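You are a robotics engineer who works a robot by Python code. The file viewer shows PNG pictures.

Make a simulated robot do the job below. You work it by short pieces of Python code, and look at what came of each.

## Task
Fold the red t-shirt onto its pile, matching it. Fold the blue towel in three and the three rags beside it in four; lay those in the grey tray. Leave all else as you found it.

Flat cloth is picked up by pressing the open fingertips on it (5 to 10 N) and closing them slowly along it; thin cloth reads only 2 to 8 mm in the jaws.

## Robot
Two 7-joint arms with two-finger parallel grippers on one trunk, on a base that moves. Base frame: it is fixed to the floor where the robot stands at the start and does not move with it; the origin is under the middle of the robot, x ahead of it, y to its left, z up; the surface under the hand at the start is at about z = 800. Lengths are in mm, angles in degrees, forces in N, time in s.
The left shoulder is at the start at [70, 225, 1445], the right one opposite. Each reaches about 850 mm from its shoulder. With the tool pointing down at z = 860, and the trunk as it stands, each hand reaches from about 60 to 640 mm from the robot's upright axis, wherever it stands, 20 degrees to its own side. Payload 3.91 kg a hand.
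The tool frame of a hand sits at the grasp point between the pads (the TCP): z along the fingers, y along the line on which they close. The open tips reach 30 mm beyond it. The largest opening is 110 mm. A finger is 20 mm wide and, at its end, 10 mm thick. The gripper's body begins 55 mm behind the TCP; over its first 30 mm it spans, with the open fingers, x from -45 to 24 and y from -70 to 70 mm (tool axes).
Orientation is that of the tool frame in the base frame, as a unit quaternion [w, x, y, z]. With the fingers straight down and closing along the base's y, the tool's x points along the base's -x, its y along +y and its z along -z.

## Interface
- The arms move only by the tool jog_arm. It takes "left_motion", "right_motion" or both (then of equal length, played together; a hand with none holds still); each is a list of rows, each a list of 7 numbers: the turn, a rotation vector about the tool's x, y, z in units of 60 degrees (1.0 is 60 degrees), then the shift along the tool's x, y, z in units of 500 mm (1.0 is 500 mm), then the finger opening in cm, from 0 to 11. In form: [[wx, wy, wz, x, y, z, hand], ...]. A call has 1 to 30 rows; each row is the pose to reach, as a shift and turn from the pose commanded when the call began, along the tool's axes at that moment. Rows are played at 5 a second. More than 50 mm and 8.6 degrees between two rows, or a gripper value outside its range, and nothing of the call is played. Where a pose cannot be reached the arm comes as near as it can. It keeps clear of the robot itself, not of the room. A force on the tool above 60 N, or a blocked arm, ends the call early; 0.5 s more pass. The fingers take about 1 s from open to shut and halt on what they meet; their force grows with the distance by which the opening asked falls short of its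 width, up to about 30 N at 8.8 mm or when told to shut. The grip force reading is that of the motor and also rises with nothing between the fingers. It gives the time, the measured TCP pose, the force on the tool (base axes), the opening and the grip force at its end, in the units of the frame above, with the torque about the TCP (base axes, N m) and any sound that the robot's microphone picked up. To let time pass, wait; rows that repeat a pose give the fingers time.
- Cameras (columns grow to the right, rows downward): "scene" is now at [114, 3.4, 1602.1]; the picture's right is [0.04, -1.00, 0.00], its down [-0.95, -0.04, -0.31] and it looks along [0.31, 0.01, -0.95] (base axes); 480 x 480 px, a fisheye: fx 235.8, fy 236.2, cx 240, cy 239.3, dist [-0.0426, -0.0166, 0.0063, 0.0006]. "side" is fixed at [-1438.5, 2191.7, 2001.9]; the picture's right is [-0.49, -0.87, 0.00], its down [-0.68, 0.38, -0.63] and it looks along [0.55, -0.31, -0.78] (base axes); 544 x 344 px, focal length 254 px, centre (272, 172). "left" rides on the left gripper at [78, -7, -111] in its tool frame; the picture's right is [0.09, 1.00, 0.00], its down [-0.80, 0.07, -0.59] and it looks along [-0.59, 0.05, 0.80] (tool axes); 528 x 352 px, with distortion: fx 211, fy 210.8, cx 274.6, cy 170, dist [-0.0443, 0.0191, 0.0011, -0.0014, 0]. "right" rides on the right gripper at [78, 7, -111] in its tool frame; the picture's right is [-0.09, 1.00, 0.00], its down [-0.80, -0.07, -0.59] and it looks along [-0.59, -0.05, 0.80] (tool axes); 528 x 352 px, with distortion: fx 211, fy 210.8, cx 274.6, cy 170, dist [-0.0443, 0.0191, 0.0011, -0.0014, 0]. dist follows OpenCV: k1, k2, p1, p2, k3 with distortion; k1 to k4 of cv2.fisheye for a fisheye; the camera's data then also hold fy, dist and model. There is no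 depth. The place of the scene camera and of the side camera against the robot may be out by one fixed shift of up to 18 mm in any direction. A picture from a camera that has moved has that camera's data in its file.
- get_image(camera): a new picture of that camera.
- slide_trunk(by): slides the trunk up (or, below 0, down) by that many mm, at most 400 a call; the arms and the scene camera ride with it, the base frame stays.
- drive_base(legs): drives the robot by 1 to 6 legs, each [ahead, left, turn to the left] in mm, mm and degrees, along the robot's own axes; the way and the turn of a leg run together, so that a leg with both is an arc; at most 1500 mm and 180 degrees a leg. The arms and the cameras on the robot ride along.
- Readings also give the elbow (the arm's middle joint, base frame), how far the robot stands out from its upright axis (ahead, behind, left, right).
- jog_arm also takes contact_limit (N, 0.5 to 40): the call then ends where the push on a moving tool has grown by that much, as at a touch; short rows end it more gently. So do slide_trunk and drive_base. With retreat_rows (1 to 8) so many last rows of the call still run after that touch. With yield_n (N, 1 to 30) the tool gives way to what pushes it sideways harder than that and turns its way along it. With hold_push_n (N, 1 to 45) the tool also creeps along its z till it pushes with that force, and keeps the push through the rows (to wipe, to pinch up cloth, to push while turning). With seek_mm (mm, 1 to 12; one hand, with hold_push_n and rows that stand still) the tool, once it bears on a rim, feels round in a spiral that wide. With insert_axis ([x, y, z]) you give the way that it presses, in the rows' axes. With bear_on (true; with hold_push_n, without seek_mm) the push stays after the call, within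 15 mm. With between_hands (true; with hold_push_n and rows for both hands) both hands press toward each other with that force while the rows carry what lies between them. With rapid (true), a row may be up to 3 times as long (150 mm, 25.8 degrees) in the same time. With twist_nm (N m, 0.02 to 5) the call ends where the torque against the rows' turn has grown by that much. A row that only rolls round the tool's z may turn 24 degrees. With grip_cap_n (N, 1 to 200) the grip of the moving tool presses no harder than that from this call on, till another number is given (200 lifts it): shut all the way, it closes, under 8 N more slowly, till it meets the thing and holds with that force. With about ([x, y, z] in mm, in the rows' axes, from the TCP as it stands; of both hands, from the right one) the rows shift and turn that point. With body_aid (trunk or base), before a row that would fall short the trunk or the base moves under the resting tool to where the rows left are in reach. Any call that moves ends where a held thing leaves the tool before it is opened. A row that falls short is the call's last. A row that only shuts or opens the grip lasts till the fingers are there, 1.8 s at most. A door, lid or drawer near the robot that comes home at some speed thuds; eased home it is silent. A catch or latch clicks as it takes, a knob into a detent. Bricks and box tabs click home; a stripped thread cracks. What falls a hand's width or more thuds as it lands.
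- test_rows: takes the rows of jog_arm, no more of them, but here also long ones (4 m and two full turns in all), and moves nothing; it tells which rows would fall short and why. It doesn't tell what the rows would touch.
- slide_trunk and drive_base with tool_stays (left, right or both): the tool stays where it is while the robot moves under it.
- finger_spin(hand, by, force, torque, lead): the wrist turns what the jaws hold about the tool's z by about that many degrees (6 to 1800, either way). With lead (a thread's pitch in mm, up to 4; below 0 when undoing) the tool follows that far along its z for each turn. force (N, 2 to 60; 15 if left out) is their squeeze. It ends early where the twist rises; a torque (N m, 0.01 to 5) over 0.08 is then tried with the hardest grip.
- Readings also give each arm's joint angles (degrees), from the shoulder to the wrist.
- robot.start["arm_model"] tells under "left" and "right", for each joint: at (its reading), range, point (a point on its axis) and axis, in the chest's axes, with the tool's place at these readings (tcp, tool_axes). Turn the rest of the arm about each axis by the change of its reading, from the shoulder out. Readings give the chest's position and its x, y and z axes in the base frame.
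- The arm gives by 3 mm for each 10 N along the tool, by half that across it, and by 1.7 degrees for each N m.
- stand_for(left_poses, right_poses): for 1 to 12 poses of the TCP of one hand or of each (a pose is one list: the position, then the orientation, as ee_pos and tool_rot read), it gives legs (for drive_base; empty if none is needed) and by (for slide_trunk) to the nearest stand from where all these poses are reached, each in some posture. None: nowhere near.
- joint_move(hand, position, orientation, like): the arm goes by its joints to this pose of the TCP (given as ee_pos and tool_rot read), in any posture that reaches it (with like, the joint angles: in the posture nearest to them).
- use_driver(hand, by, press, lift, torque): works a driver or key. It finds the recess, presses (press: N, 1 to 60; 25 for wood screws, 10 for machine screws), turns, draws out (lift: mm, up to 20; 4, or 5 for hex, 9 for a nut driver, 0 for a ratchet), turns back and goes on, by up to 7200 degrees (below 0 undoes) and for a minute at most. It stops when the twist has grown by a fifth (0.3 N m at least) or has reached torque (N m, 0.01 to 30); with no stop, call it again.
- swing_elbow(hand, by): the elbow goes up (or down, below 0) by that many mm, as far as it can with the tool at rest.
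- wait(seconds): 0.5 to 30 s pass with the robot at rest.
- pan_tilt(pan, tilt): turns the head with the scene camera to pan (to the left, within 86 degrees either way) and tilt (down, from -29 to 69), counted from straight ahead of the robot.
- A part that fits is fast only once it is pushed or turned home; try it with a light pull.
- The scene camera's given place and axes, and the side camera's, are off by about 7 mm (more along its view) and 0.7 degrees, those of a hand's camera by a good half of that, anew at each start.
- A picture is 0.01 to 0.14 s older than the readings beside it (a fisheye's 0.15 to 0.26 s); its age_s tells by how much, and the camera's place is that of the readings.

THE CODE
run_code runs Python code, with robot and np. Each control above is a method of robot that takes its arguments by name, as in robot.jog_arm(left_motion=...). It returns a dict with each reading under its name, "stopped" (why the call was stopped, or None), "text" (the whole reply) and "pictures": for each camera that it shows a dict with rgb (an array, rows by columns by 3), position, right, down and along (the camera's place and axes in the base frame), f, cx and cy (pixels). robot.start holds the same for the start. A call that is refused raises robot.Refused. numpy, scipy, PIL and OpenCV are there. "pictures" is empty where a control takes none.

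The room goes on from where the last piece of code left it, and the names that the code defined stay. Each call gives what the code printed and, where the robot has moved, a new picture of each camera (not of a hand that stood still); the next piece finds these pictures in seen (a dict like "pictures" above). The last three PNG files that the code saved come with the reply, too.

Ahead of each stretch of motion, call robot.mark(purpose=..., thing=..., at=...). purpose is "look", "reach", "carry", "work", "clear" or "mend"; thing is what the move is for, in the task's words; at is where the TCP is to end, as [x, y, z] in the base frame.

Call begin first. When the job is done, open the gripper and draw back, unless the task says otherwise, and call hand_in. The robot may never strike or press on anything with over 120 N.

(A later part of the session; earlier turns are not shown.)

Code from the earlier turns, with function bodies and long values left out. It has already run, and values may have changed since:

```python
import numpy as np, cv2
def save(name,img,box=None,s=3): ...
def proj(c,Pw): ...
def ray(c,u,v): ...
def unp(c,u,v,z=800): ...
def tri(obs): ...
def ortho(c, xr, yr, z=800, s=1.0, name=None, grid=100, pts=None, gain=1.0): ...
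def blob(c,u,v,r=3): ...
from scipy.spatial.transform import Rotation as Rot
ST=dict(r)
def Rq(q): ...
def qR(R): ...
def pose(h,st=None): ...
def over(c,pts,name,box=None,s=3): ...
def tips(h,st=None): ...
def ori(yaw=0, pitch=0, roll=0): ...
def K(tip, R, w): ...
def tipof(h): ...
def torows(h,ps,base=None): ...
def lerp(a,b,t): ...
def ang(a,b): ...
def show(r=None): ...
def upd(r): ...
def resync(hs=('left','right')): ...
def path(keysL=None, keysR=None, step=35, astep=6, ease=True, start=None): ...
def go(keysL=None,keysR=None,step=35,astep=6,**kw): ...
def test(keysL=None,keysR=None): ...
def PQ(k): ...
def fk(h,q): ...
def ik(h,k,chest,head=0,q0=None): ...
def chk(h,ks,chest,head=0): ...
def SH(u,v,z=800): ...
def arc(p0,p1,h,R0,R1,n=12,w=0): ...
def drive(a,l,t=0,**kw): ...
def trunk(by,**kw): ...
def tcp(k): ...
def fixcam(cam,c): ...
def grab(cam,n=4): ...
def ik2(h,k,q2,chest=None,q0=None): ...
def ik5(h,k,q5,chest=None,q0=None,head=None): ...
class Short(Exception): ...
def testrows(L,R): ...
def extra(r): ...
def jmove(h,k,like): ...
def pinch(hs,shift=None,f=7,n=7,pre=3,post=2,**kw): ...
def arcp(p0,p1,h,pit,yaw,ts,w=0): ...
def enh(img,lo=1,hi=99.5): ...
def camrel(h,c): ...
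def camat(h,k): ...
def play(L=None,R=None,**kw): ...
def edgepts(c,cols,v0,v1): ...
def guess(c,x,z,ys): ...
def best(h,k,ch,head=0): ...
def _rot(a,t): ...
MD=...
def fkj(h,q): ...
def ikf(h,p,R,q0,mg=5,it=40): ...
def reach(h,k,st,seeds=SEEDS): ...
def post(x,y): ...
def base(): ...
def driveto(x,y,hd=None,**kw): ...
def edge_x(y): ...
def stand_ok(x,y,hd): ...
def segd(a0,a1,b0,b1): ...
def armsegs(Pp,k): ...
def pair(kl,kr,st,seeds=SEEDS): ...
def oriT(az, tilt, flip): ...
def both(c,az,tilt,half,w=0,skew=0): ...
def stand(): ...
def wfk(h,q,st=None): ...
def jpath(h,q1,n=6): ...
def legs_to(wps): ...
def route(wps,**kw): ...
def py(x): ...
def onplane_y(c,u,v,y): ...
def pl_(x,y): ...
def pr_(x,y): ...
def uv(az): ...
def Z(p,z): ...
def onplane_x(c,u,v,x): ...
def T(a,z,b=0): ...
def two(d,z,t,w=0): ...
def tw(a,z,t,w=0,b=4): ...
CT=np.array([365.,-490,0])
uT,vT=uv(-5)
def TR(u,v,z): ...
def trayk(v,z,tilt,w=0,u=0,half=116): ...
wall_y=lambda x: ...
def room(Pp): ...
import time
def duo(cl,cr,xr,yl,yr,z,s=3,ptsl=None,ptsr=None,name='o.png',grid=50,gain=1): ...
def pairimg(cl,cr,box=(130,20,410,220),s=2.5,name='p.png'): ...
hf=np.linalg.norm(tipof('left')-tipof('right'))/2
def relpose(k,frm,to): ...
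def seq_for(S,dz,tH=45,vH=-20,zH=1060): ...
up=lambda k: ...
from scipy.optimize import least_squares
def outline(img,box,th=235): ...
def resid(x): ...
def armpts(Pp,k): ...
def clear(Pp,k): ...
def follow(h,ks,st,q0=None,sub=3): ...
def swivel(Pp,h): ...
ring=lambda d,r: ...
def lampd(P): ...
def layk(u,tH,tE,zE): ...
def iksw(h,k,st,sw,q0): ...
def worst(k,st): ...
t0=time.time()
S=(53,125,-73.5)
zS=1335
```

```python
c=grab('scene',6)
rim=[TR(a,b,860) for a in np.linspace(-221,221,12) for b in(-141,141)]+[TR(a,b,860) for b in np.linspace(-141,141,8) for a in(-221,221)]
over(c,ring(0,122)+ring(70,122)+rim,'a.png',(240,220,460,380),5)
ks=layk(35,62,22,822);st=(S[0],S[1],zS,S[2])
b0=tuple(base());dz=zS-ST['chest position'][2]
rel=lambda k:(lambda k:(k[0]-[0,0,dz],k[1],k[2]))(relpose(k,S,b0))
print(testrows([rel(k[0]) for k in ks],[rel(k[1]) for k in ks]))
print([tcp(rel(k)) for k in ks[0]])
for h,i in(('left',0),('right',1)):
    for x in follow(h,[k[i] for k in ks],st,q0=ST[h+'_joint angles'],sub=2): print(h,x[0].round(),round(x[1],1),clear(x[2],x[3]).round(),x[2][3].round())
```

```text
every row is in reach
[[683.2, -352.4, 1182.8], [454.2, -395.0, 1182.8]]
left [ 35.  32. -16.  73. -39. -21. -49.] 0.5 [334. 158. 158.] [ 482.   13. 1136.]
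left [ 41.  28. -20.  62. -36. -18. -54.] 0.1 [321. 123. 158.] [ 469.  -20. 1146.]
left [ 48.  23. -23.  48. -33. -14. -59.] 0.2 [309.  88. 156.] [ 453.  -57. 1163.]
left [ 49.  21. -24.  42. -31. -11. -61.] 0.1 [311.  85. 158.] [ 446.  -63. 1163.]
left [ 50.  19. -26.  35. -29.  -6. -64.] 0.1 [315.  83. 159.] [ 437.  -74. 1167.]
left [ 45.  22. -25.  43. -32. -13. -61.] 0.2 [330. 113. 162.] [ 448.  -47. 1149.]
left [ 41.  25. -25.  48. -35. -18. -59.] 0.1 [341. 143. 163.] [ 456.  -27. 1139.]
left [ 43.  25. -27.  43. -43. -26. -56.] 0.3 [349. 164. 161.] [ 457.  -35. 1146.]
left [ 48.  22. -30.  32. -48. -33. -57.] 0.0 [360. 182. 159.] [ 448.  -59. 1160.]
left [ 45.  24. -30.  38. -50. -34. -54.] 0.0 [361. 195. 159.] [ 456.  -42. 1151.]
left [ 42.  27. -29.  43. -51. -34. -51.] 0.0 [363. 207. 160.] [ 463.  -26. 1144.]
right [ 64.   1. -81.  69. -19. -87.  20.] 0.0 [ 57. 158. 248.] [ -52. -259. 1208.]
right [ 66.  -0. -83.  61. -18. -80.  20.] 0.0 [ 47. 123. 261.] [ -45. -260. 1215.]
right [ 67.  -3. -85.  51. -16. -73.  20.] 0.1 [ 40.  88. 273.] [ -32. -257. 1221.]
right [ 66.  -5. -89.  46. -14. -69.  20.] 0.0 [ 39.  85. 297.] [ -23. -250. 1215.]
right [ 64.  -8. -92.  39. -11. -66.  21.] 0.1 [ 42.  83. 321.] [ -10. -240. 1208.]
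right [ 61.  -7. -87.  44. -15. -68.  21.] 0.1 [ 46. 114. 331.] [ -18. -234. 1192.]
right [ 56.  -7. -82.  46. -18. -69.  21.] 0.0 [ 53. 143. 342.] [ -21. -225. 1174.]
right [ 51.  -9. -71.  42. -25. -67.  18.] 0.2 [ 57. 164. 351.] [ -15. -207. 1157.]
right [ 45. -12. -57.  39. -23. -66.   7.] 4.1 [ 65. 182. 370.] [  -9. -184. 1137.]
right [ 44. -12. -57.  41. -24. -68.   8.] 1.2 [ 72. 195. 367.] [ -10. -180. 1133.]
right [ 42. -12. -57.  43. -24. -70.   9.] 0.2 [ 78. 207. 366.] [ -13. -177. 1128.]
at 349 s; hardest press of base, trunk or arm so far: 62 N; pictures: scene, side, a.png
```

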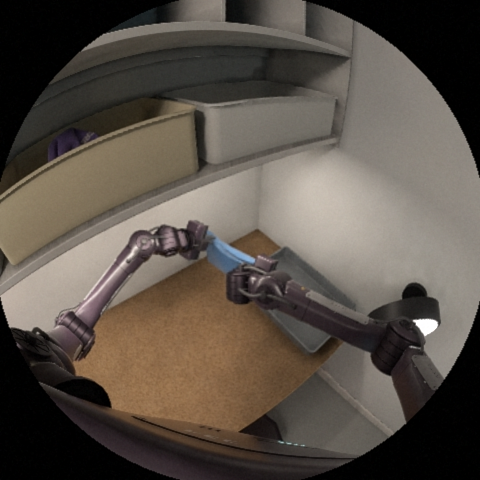

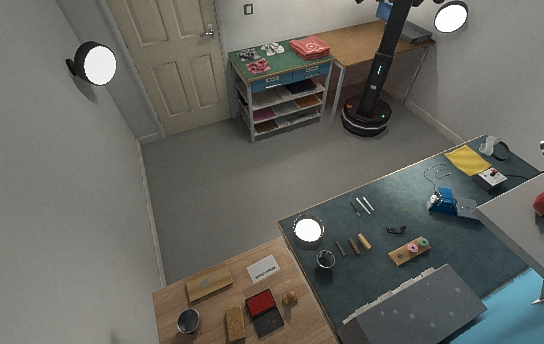

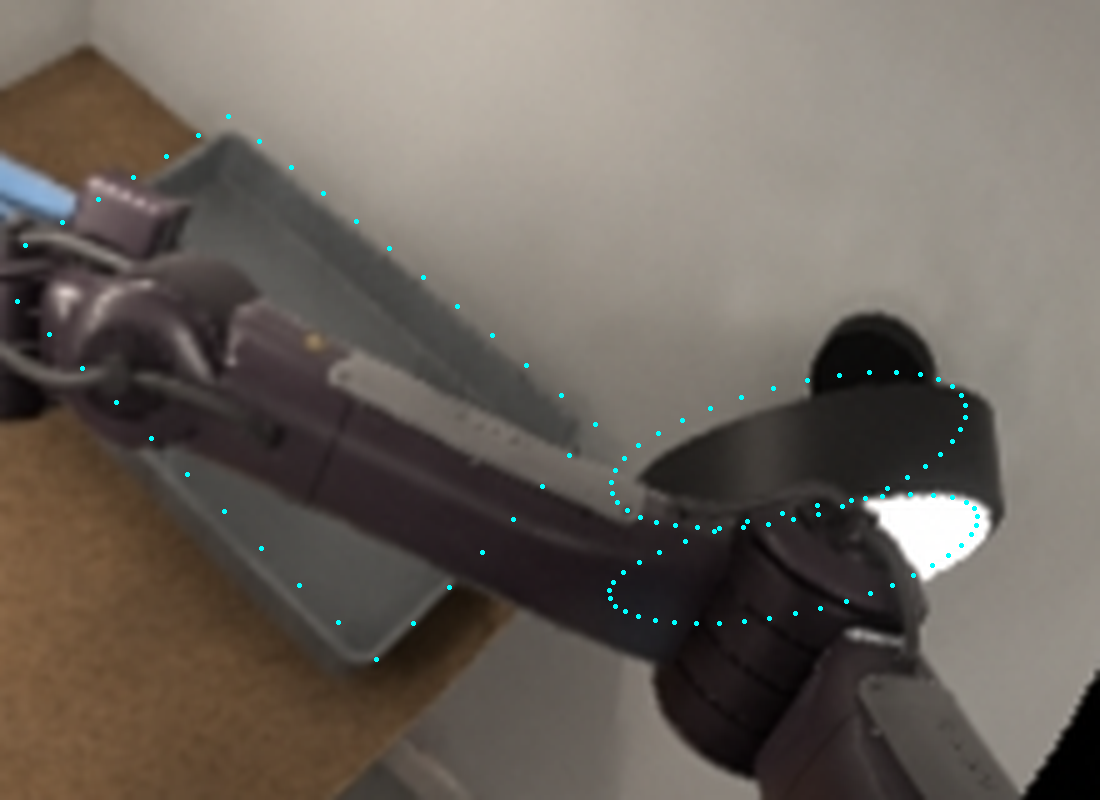

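```python
robot.mark(purpose='carry',thing='blue towel',at=[520,-500,1075])
trunk(zS-ST['chest position'][2],tool_stays='both')
b0=tuple(base());H=trayk(0,1060,62,u=28,half=hf)
go([relpose(H[0],S,b0)],[relpose(H[1],S,b0)],step=20,astep=4)
driveto(*S);show()
cl=grab('left',4);cr=grab('right',4);c=grab('scene',4)
over(cl,rim,'l.png',None,2);over(cr,rim,'r.png',None,2);over(c,ring(0,122)+ring(70,122)+rim,'a.png',(180,210,420,380),5)
```

```text
>> right hand out of reach, approached as far as the arm can: row 1
left tip [ 506.4 -503.  1060.4] z [-0.08 -0.88 -0.47] w 3.5 gf 29.5 F [-0.3, 1.8, -0.1] el [479.0, 42.0, 1150.0] q [28, 34, -15, 78, -36, -19, -49]
right tip [ 274.2 -482.9 1059.7] z [-0.07 -0.88 -0.47] w 6.5 gf 26.1 F [1.8, 1.8, 0.1] el [-63.0, -256.0, 1226.0] q [63, 2, -85, 72, -19, -89, 24]
t 355.2 base [46.9, 129.1, -73.5] chest [51.1, 123.8, 1362.0]
at 358 s; hardest press of base, trunk or arm so far: 62 N; pictures: scene, right, left, side, l.png, r.png, a.png
```

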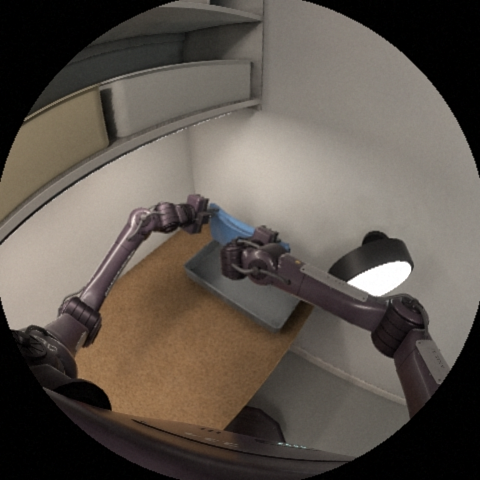

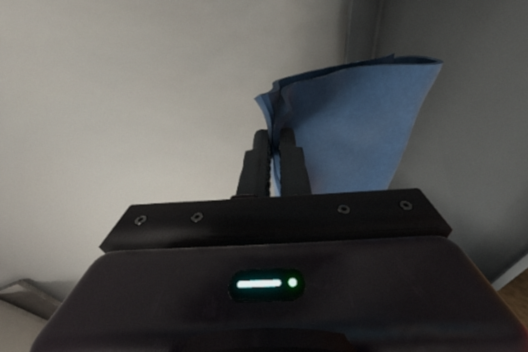

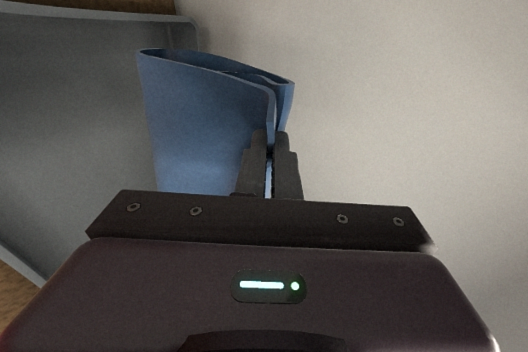

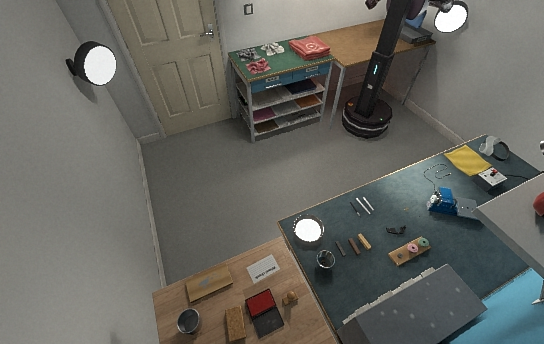

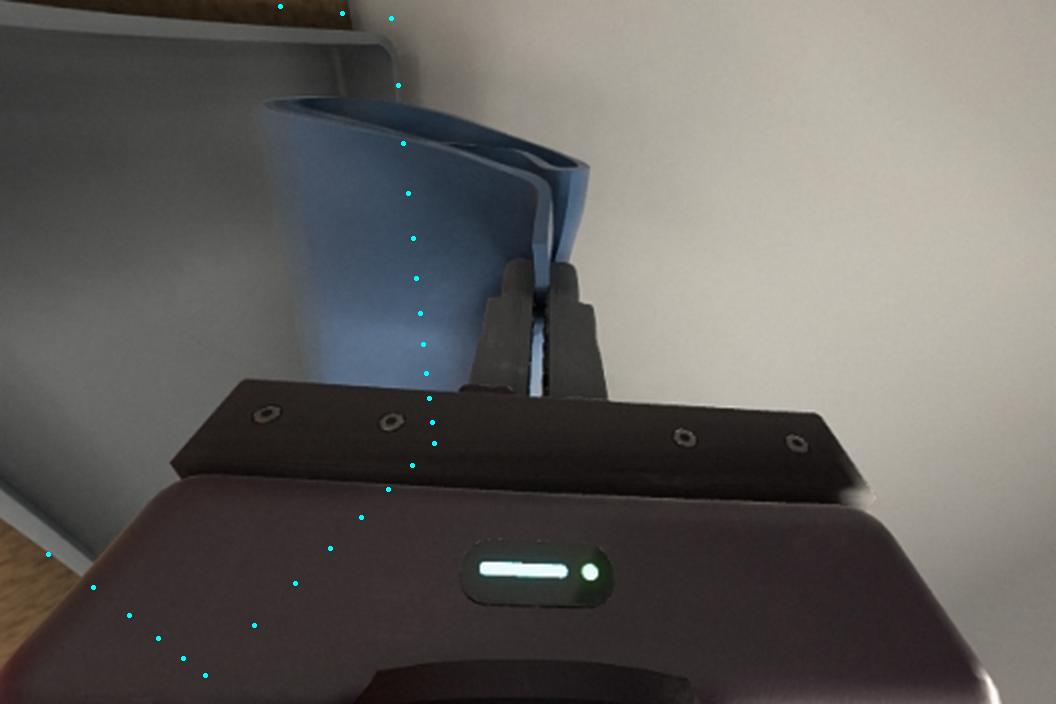

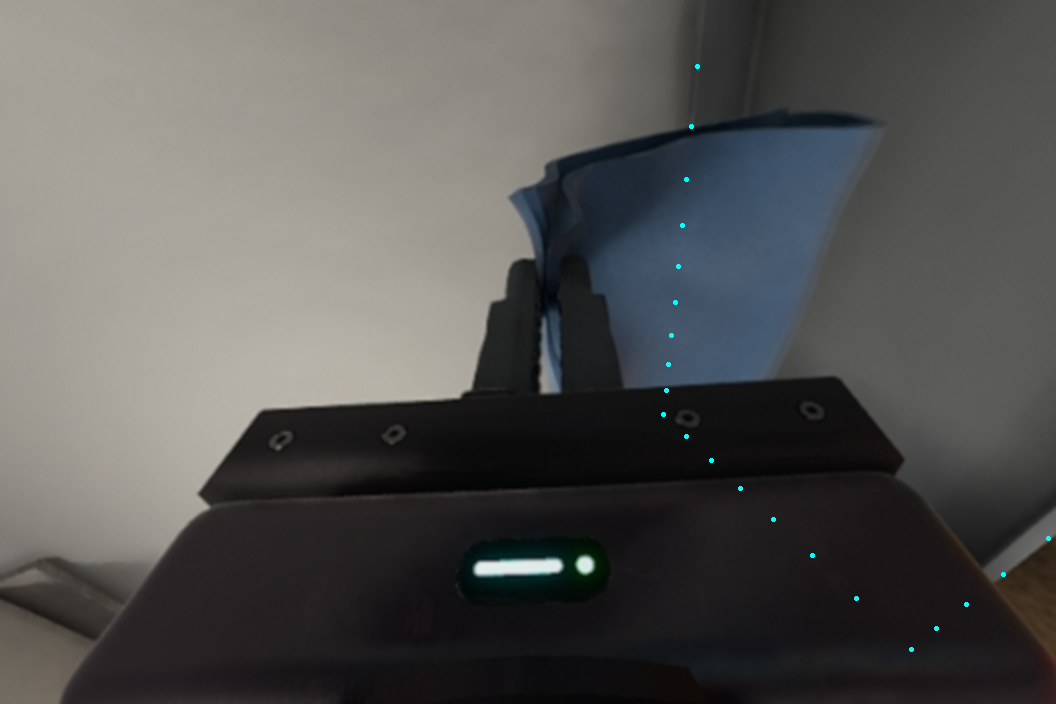

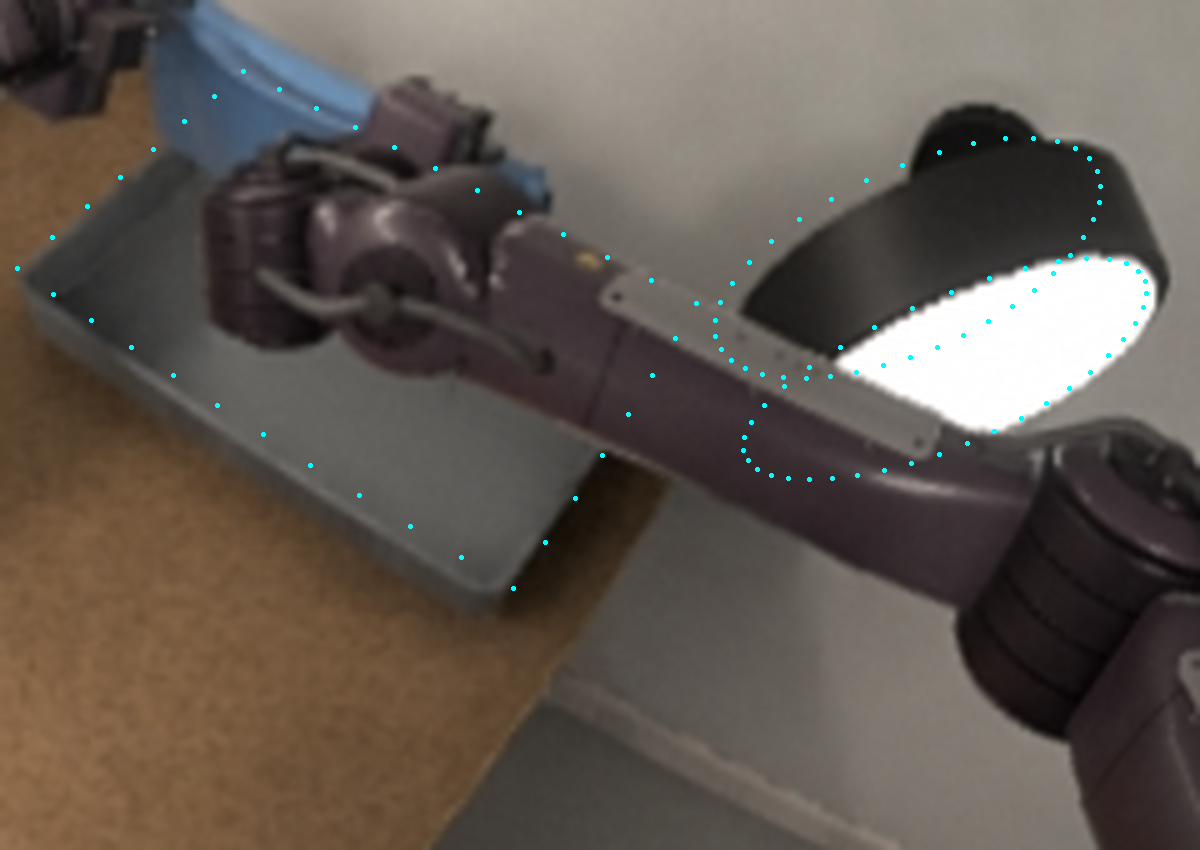

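```python
def tuv(p): d=np.asarray(p)-CT;return np.array([d@uT,d@vT,p[2]]).round(1)
cl=grab('left',3);cr=grab('right',3)
print('cam',tuv(cl['position']),tuv(cr['position']),'tips',tuv(tipof('left')),tuv(tipof('right')))
for px in [(10,3),(90,10),(180,16)]: print('far rim outer',tuv(unp(cl,*px,858)))
for px in [(10,14),(90,19),(180,23)]: print('far rim inner',tuv(unp(cl,*px,858)))
for px in [(172,40),(167,25)]: print('floor wall side',tuv(unp(cl,*px,803)))
for px in [(379,20),(375,50)]: print('floor wall side R',tuv(unp(cr,*px,803)))
for px in [(5,256),(35,281)]: print('rim outer',tuv(unp(cl,*px,858)))
for px in [(5,244),(40,273)]: print('rim inner',tuv(unp(cl,*px,858)))
def onv(cam,px,v):
    d=ray(cam,*px);p=np.asarray(cam['position']);return tuv(p+d*((v-(p-CT)@vT)/(d@vT)))
for v in (-20,-10,0): print(v,onv(cl,(136,52),v),onv(cl,(156,190),v),onv(cr,(442,62),v),onv(cr,(388,188),v))
save('l.png',enh(cl['rgb']),(0,0,330,300),3);save('r.png',enh(cr['rgb']),(230,0,528,300),3)
```

```text
cam [ 221.9  125.8 1121.9] [-168.   127.5 1120.1] tips [ 1.4200e+02 -7.0000e-01  1.0604e+03] [-9.1100e+01 -9.0000e-01  1.0597e+03]
far rim outer [210.2  40.3 858. ]
far rim outer [211.3 -10.  858. ]
far rim outer [ 211.6 -114.6  858. ]
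far rim inner [203.8  43.7 858. ]
far rim inner [204.4  -7.2 858. ]
far rim inner [ 203.9 -113.   858. ]
floor wall side [ 177.3 -142.1  803. ]
floor wall side [ 197.2 -137.4  803. ]
floor wall side R [-151.9 -138.1  803. ]
floor wall side R [-111.8 -136.6  803. ]
rim outer [ 13.1 137.9 858. ]
rim outer [-35.9 138.9 858. ]
rim inner [ 25.4 132.3 858. ]
rim inner [-30.  132.4 858. ]
-20 [181.2 -20.  894.1] [-24.2 -20.  853.1] [-110.   -20.   825.7] [ 70.3 -20.  858.4]
-10 [183.9 -10.  909.7] [ -7.3 -10.  871.5] [-114.   -10.   845.7] [ 54.2 -10.  876.1]
0 [186.7   0.  925.3] [  9.5   0.  890. ] [-117.9   -0.   865.6] [ 38.    0.  893.9]
at 358 s; hardest press of base, trunk or arm so far: 62 N; pictures: l.png, r.png
```

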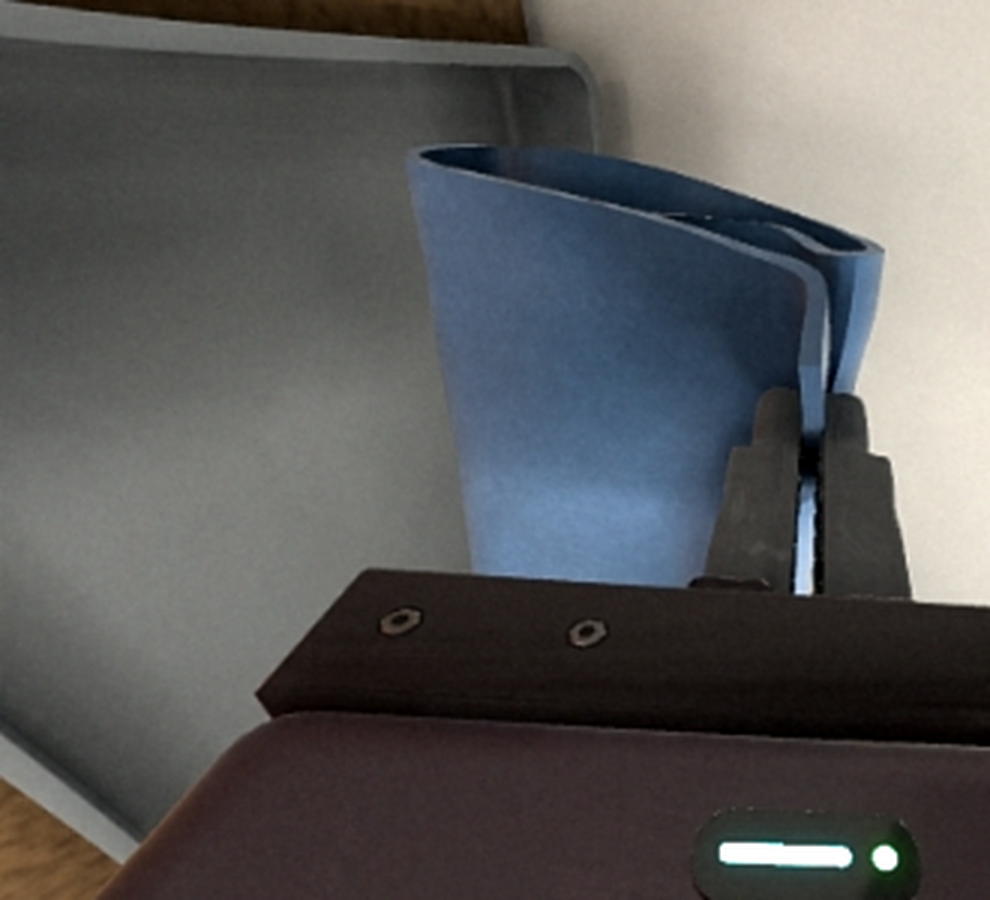

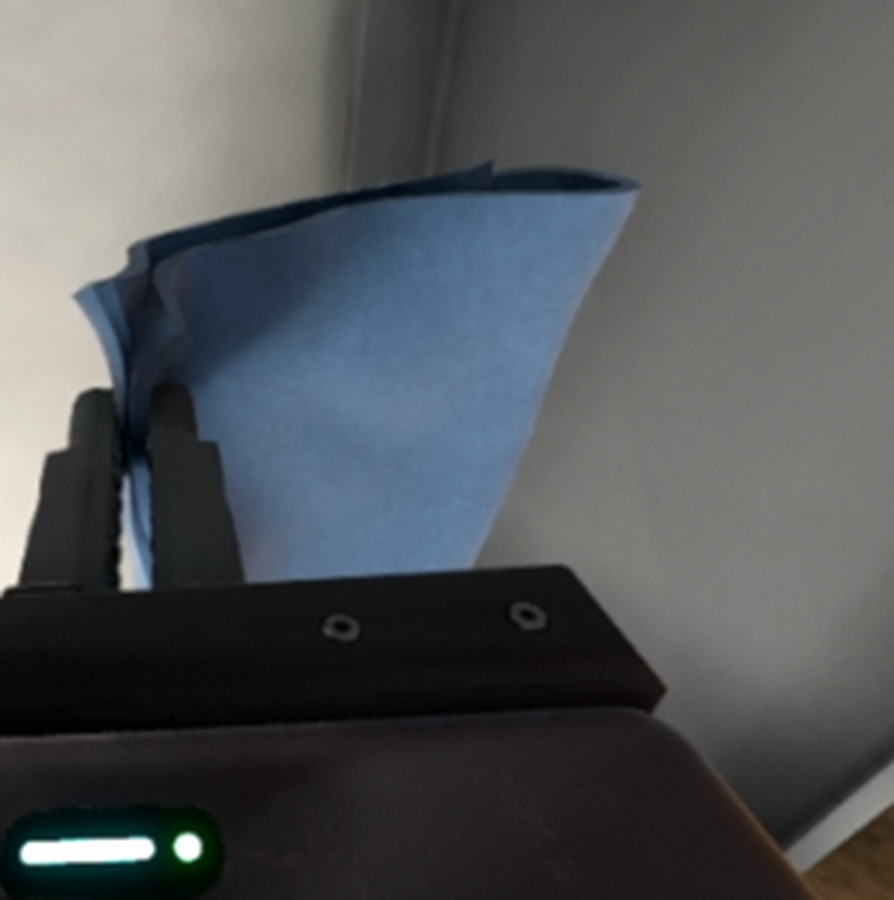

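```python
robot.mark(purpose='carry',thing='blue towel',at=tcp(trayk(62,822,22,u=20,half=hf)[0]))
tk=lambda v,z,t,w=0:trayk(v,z,t,w,u=20,half=hf)
A=[tk(-60,1048,62),tk(-98,1020,62),tk(-106,992,62)]
B=[tk(-88,978,61),tk(-66,962,59),tk(-40,938,55),tk(-8,905,47)]
C=[tk(30,862,35),tk(62,822,22),tk(82,822,22)]
allk=A+B+C
print(testrows([k[0] for k in allk],[k[1] for k in allk]))
for h,i in(('left',0),('right',1)):
    print(h,[(int(x[1]),int(x[0][3]),int(clear(x[2],x[3])[0])) for x in follow(h,[k[i] for k in allk],stand(),q0=ST[h+'_joint angles'],sub=1)])
```

```text
every row is in reach
left [(0, 60, 305), (0, 42, 293), (0, 30, 294), (0, 36, 301), (0, 42, 311), (0, 46, 322), (0, 48, 327), (0, 44, 336), (0, 29, 345), (0, 39, 349)]
right [(0, 60, 49), (0, 47, 40), (0, 39, 39), (0, 42, 39), (0, 44, 42), (0, 46, 47), (0, 46, 53), (0, 42, 58), (1, 35, 66), (0, 40, 76)]
at 358 s; hardest press of base, trunk or arm so far: 62 N; pictures: scene, side
```

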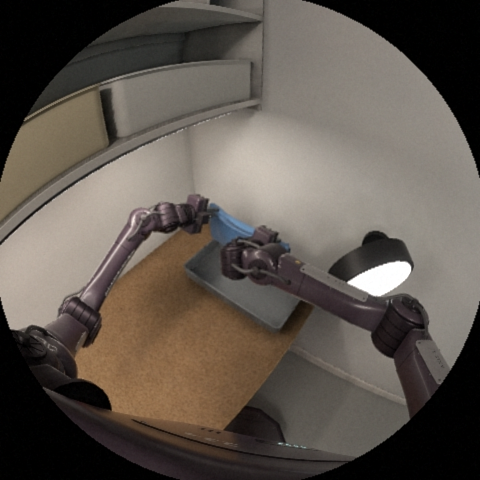

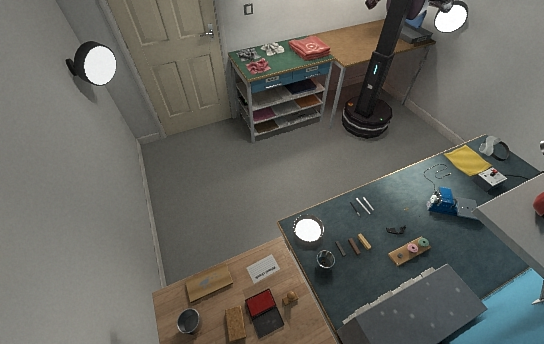

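```python
go([k[0] for k in A+B],[k[1] for k in A+B],step=14,astep=4);show()
cl=grab('left',3);cr=grab('right',3);c=grab('scene',3)
save('l.png',enh(cl['rgb']),(60,0,420,230),3);save('r.png',enh(cr['rgb']),(130,0,490,230),3);save('a.png',c['rgb'],(170,220,350,350),6)
```

```text
left tip [ 501.  -510.   904.7] z [-0.07 -0.73 -0.68] w 3.5 gf 29.5 F [-0.6, -0.9, -1.1] el [451.0, -15.0, 1157.0] q [38, 26, -28, 50, -34, -18, -57]
right tip [ 268.6 -489.8  906. ] z [-0.06 -0.73 -0.68] w 6.5 gf 26.5 F [1.3, 2.6, 0.3] el [-37.0, -220.0, 1188.0] q [54, -5, -83, 48, -16, -69, 22]
t 363.5 base [46.9, 129.1, -73.5] chest [51.8, 123.8, 1362.0]
at 363 s; hardest press of base, trunk or arm so far: 62 N; pictures: scene, right, left, side, l.png, r.png, a.png
```

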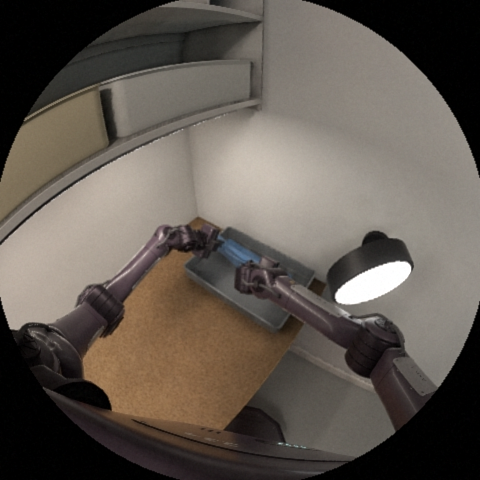

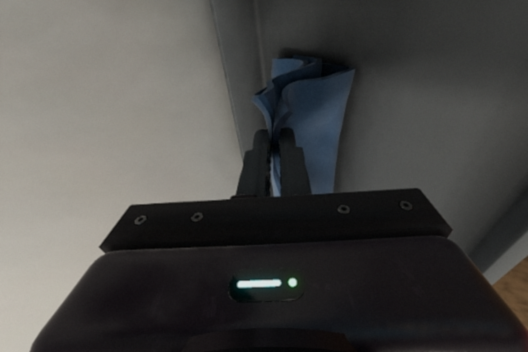

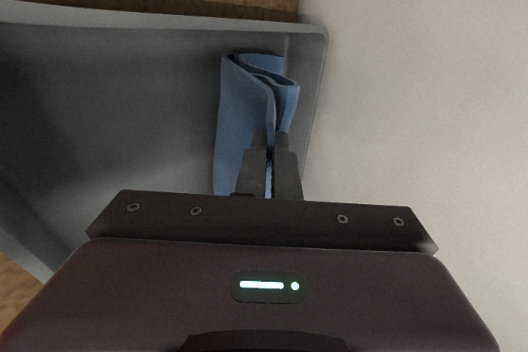

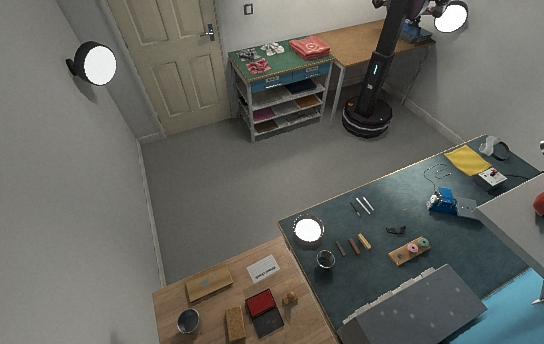

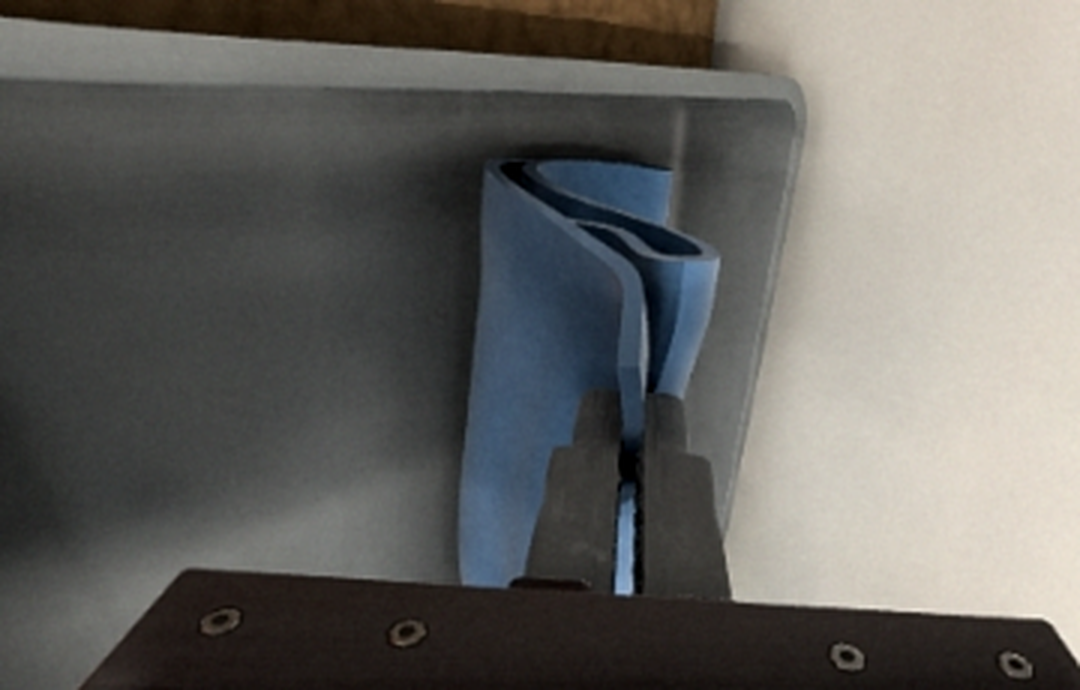

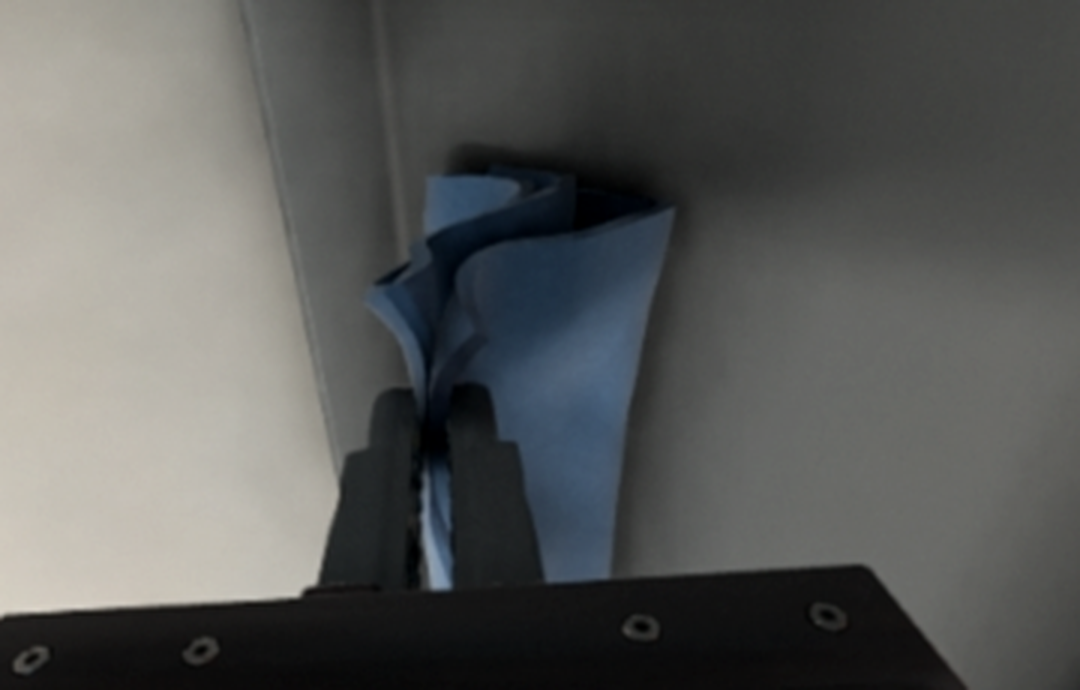

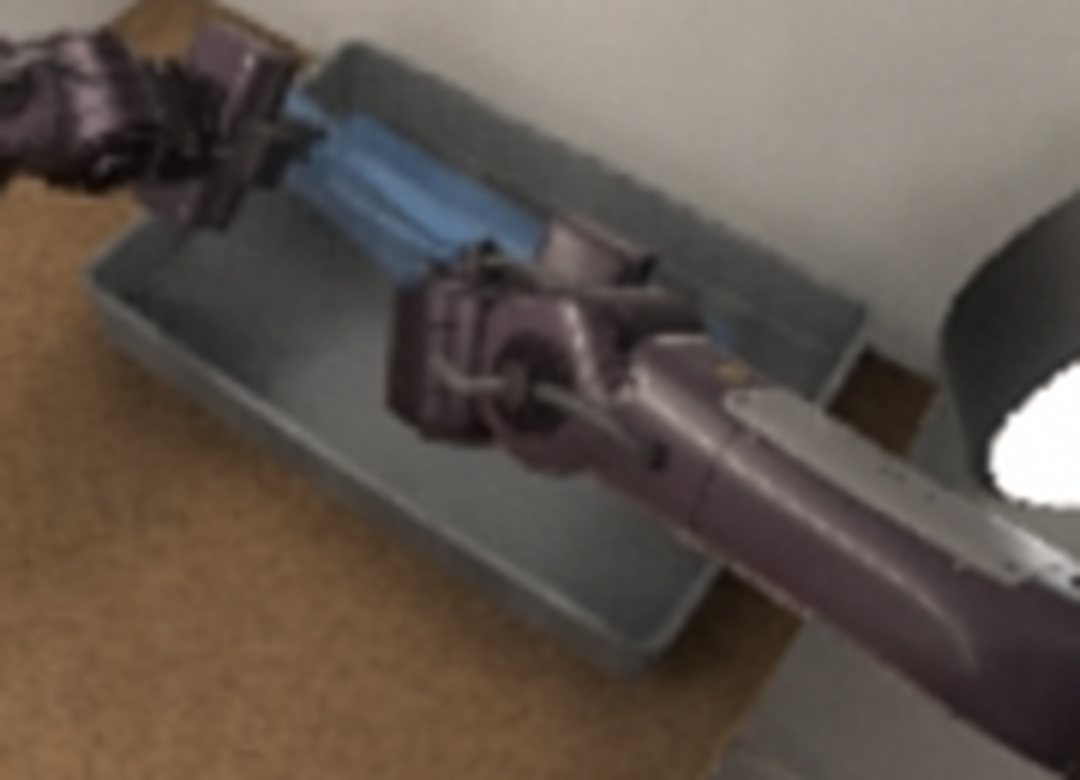

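```python
print(tuv(unp(cl,283,57,812)),tuv(unp(cr,273,59,812)))
C=[tk(32,862,36),tk(58,835,28),tk(72,820,24)]
go([k[0] for k in C],[k[1] for k in C],step=14,astep=4);show()
cl=grab('left',3);cr=grab('right',3);c=grab('scene',3)
save('l.png',enh(cl['rgb']),(60,0,480,230),2.5);save('r.png',enh(cr['rgb']),(60,0,480,230),2.5);save('a.png',c['rgb'],(170,220,350,350),6)
```

```text
[ 176.4 -123.7  812. ] [-132.9 -108.2  812. ]
left tip [ 508.  -430.3  819.7] z [-0.03 -0.4  -0.91] w 3.2 gf 29.7 F [-1.2, -1.1, 0.3] el [447.0, -32.0, 1166.0] q [42, 24, -32, 38, -44, -30, -54]
right tip [ 275.5 -411.1  821.2] z [-0.03 -0.41 -0.91] w 6.8 gf 27.2 F [1.3, -2.5, 4.7] el [-18.0, -184.0, 1162.0] q [45, -10, -66, 38, -27, -62, 17]
t 366.0 base [46.9, 129.0, -73.5] chest [51.4, 124.3, 1362.1]
at 366 s; hardest press of base, trunk or arm so far: 62 N; pictures: scene, right, left, side, l.png, r.png, a.png
```

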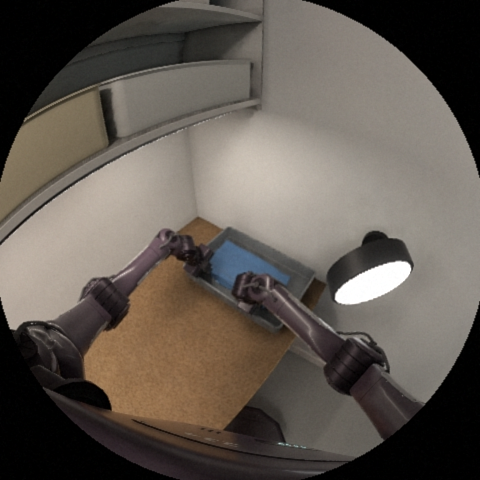

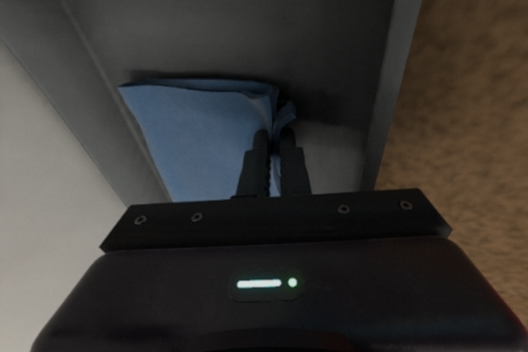

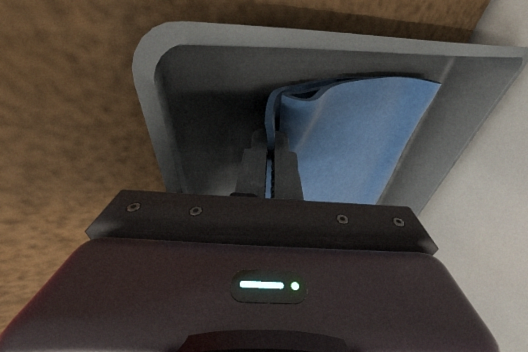

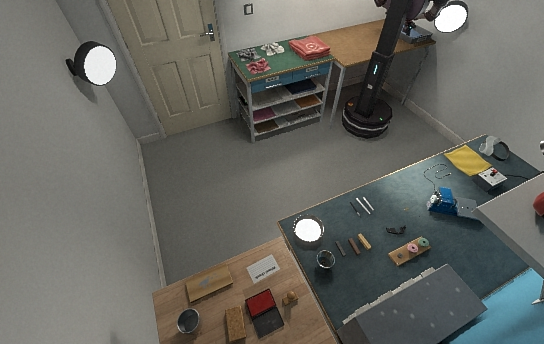

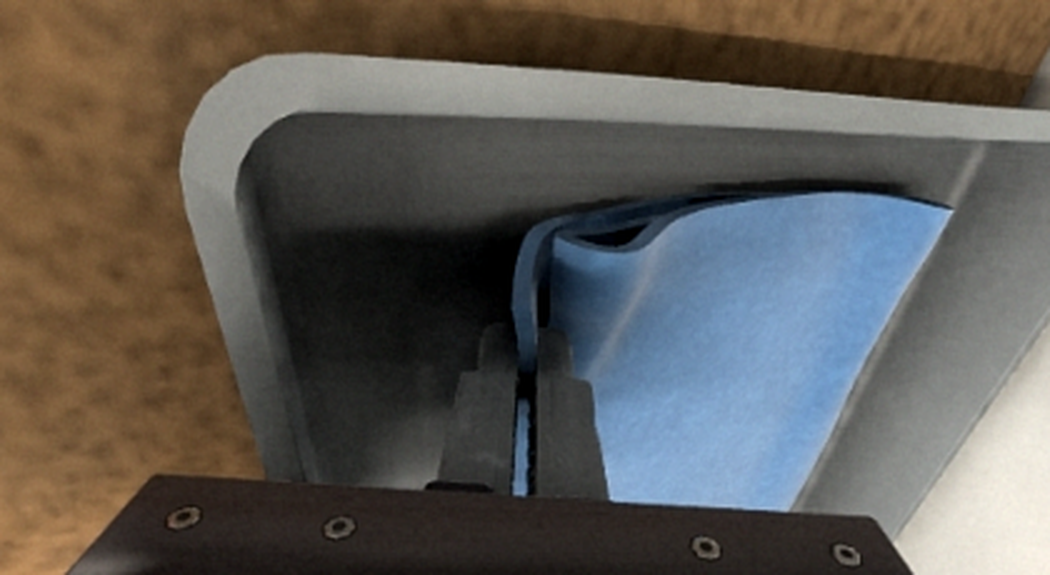

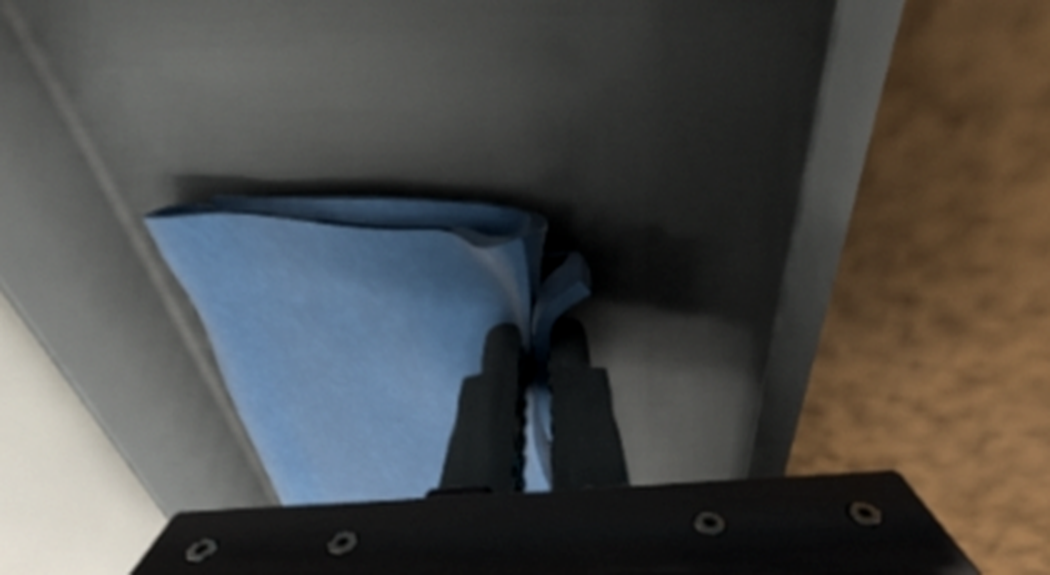

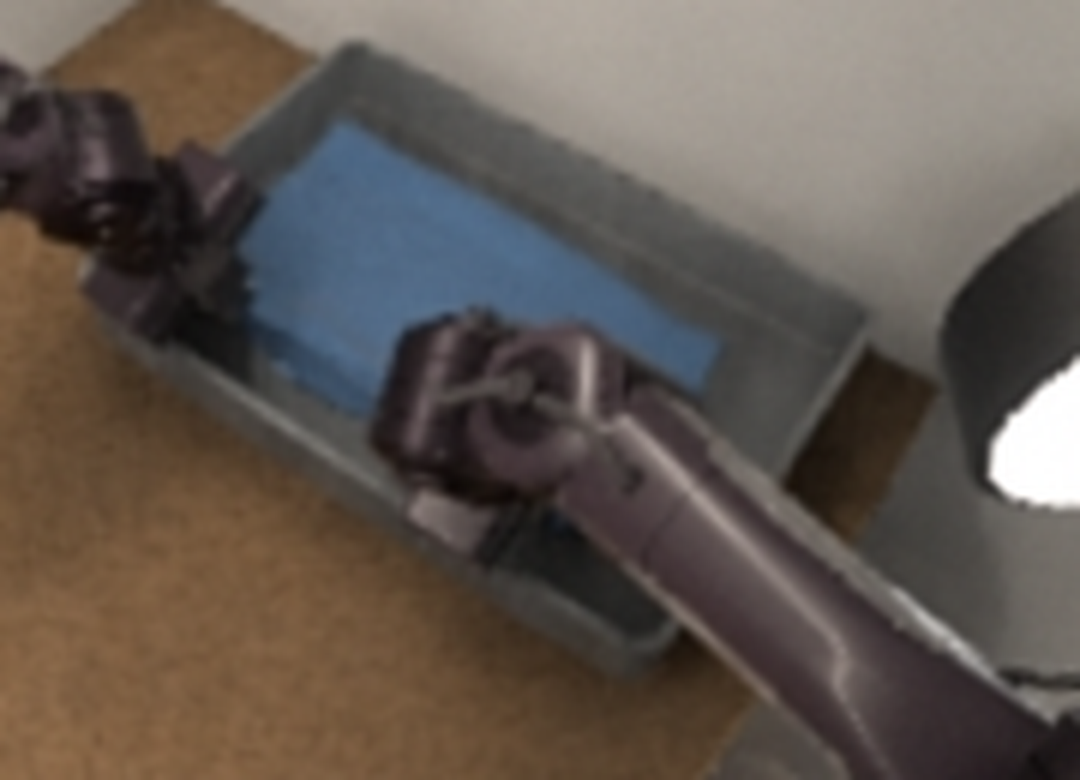

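```python
robot.mark(purpose='clear',thing='blue towel',at=tcp(tk(85,930,35)[0]))
D=[tk(74,821,23,10),tk(78,822,21,20),tk(83,824,19,30),tk(84,826,18,30)]
play([k[0] for k in D],[k[1] for k in D],grip_cap_n=25);show()
cl=grab('left',3);cr=grab('right',3);pairimg(cl,cr,box=(130,20,410,200))
```

```text
left tip [ 509.2 -418.6  825.5] z [-0.03 -0.31 -0.95] w 30.2 gf 0.1 F [-0.7, 0.1, -1.9] el [447.0, -45.0, 1176.0] q [45, 23, -32, 36, -50, -35, -52]
right tip [ 276.4 -398.3  825.2] z [-0.03 -0.31 -0.95] w 29.7 gf 0.1 F [1.0, -0.3, 0.1] el [-15.0, -186.0, 1165.0] q [46, -11, -59, 37, -35, -63, 19]
t 367.3 base [46.9, 129.1, -73.5] chest [51.8, 123.8, 1361.3]
at 367 s; hardest press of base, trunk or arm so far: 62 N; pictures: scene, right, left, side, p.png
```

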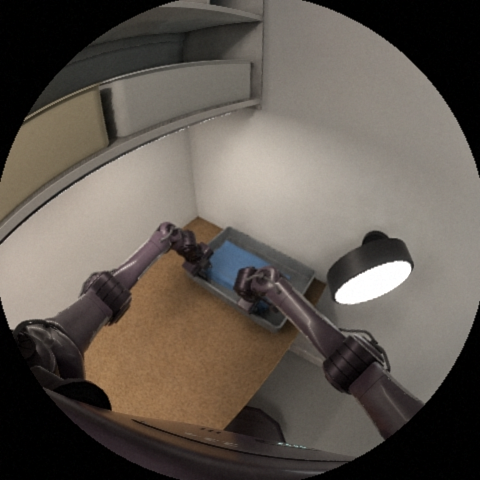

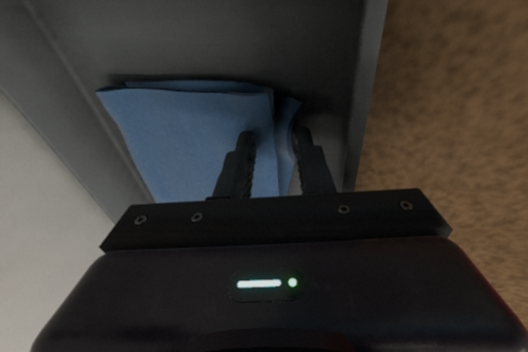

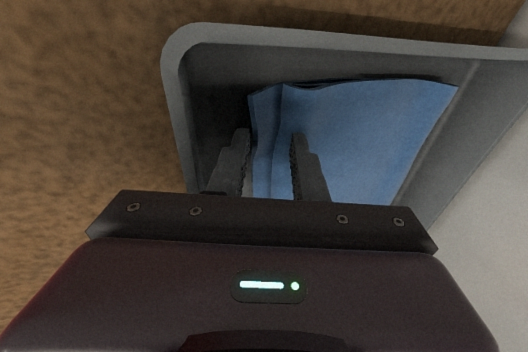

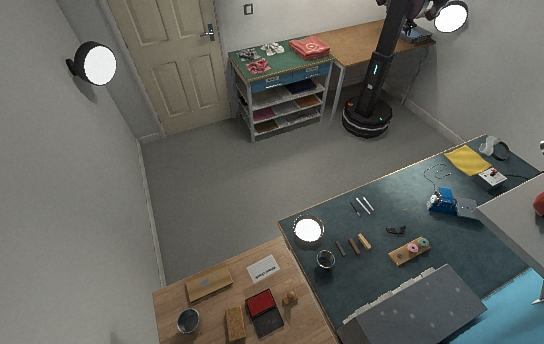

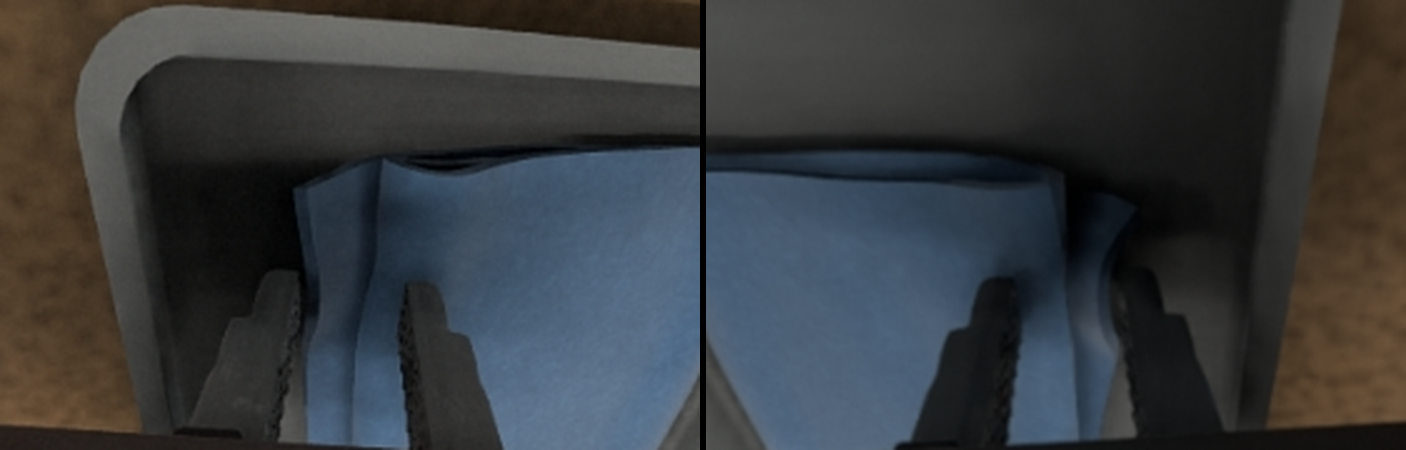

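```python
E=[tk(90,850,16,34),tk(100,900,18,34),tk(150,960,24,34),tk(230,985,28,34)]
print(testrows([k[0] for k in E],[k[1] for k in E]))
ok=True
for h,i in(('left',0),('right',1)):
    f=follow(h,[k[i] for k in E],stand(),q0=ST[h+'_joint angles'],sub=2);print(h,[(int(x[1]),clear(x[2],x[3]).astype(int).tolist()) for x in f],f[-1][0].round())
    ok&=min(clear(x[2],x[3]).min() for x in f)>35
if ok:
    robot.mark(purpose='clear',thing='blue towel',at=tcp(E[-1][0]))
    go([k[0] for k in E],[k[1] for k in E],step=28);show()
    c=grab('scene',4);ortho(c,(100,640),(-680,-300),z=812,s=2,name='o.png',grid=50,gain=1.3)
```

```text
right hand would fall short: row 4 (row 4: the arm would meet the robot's body; short by 81.0 mm and 4.0 degrees; the last pose is in reach with the trunk moved by 50.0 mm; with body_aid the robot looks for a place from which the rows are in reach)
left [(0, [340, 201, 140]), (0, [336, 208, 138]), (0, [333, 215, 136]), (0, [338, 245, 134]), (0, [346, 276, 131]), (0, [363, 319, 129]), (0, [384, 363, 124])] [  8.  52.  -3. 101. -73. -30. -20.]
right [(0, [55, 201, 343]), (0, [57, 208, 322]), (0, [61, 215, 301]), (0, [82, 245, 279]), (0, [107, 276, 258]), (0, [140, 319, 251]), (0, [172, 363, 244])] [  26.  -12.  -54.   84.  -48. -108.   32.]
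right hand would fall short: row 10, 11 (row 10: the arm would meet the robot's body; short by 5.0 mm and 0.0 degrees; the last pose is in reach with the trunk moved by 50.0 mm; with body_aid the robot looks for a place from which the rows are in reach)
Traceback (most recent call last):
  File "code129", line 9, in <module>
    go([k[0] for k in E],[k[1] for k in E],step=28);show()
    ~~^^^^^^^^^^^^^^^^^^^^^^^^^^^^^^^^^^^^^^^^^^^^^
  File "code7", line 68, in go
    L,R=path(keysL,keysR,step,astep);return play(L,R,**kw)
                                            ~~~~^^^^^^^^^^
  File "code32", line 5, in play
    r=_play(L,R,**kw)
  File "code15", line 15, in play
    if 'every row is in reach' not in t: print(t);raise Short('not played')
                                                  ^^^^^^^^^^^^^^^^^^^^^^^^^
Short: not played
at 367 s; hardest press of base, trunk or arm so far: 62 N; pictures: scene, side
```

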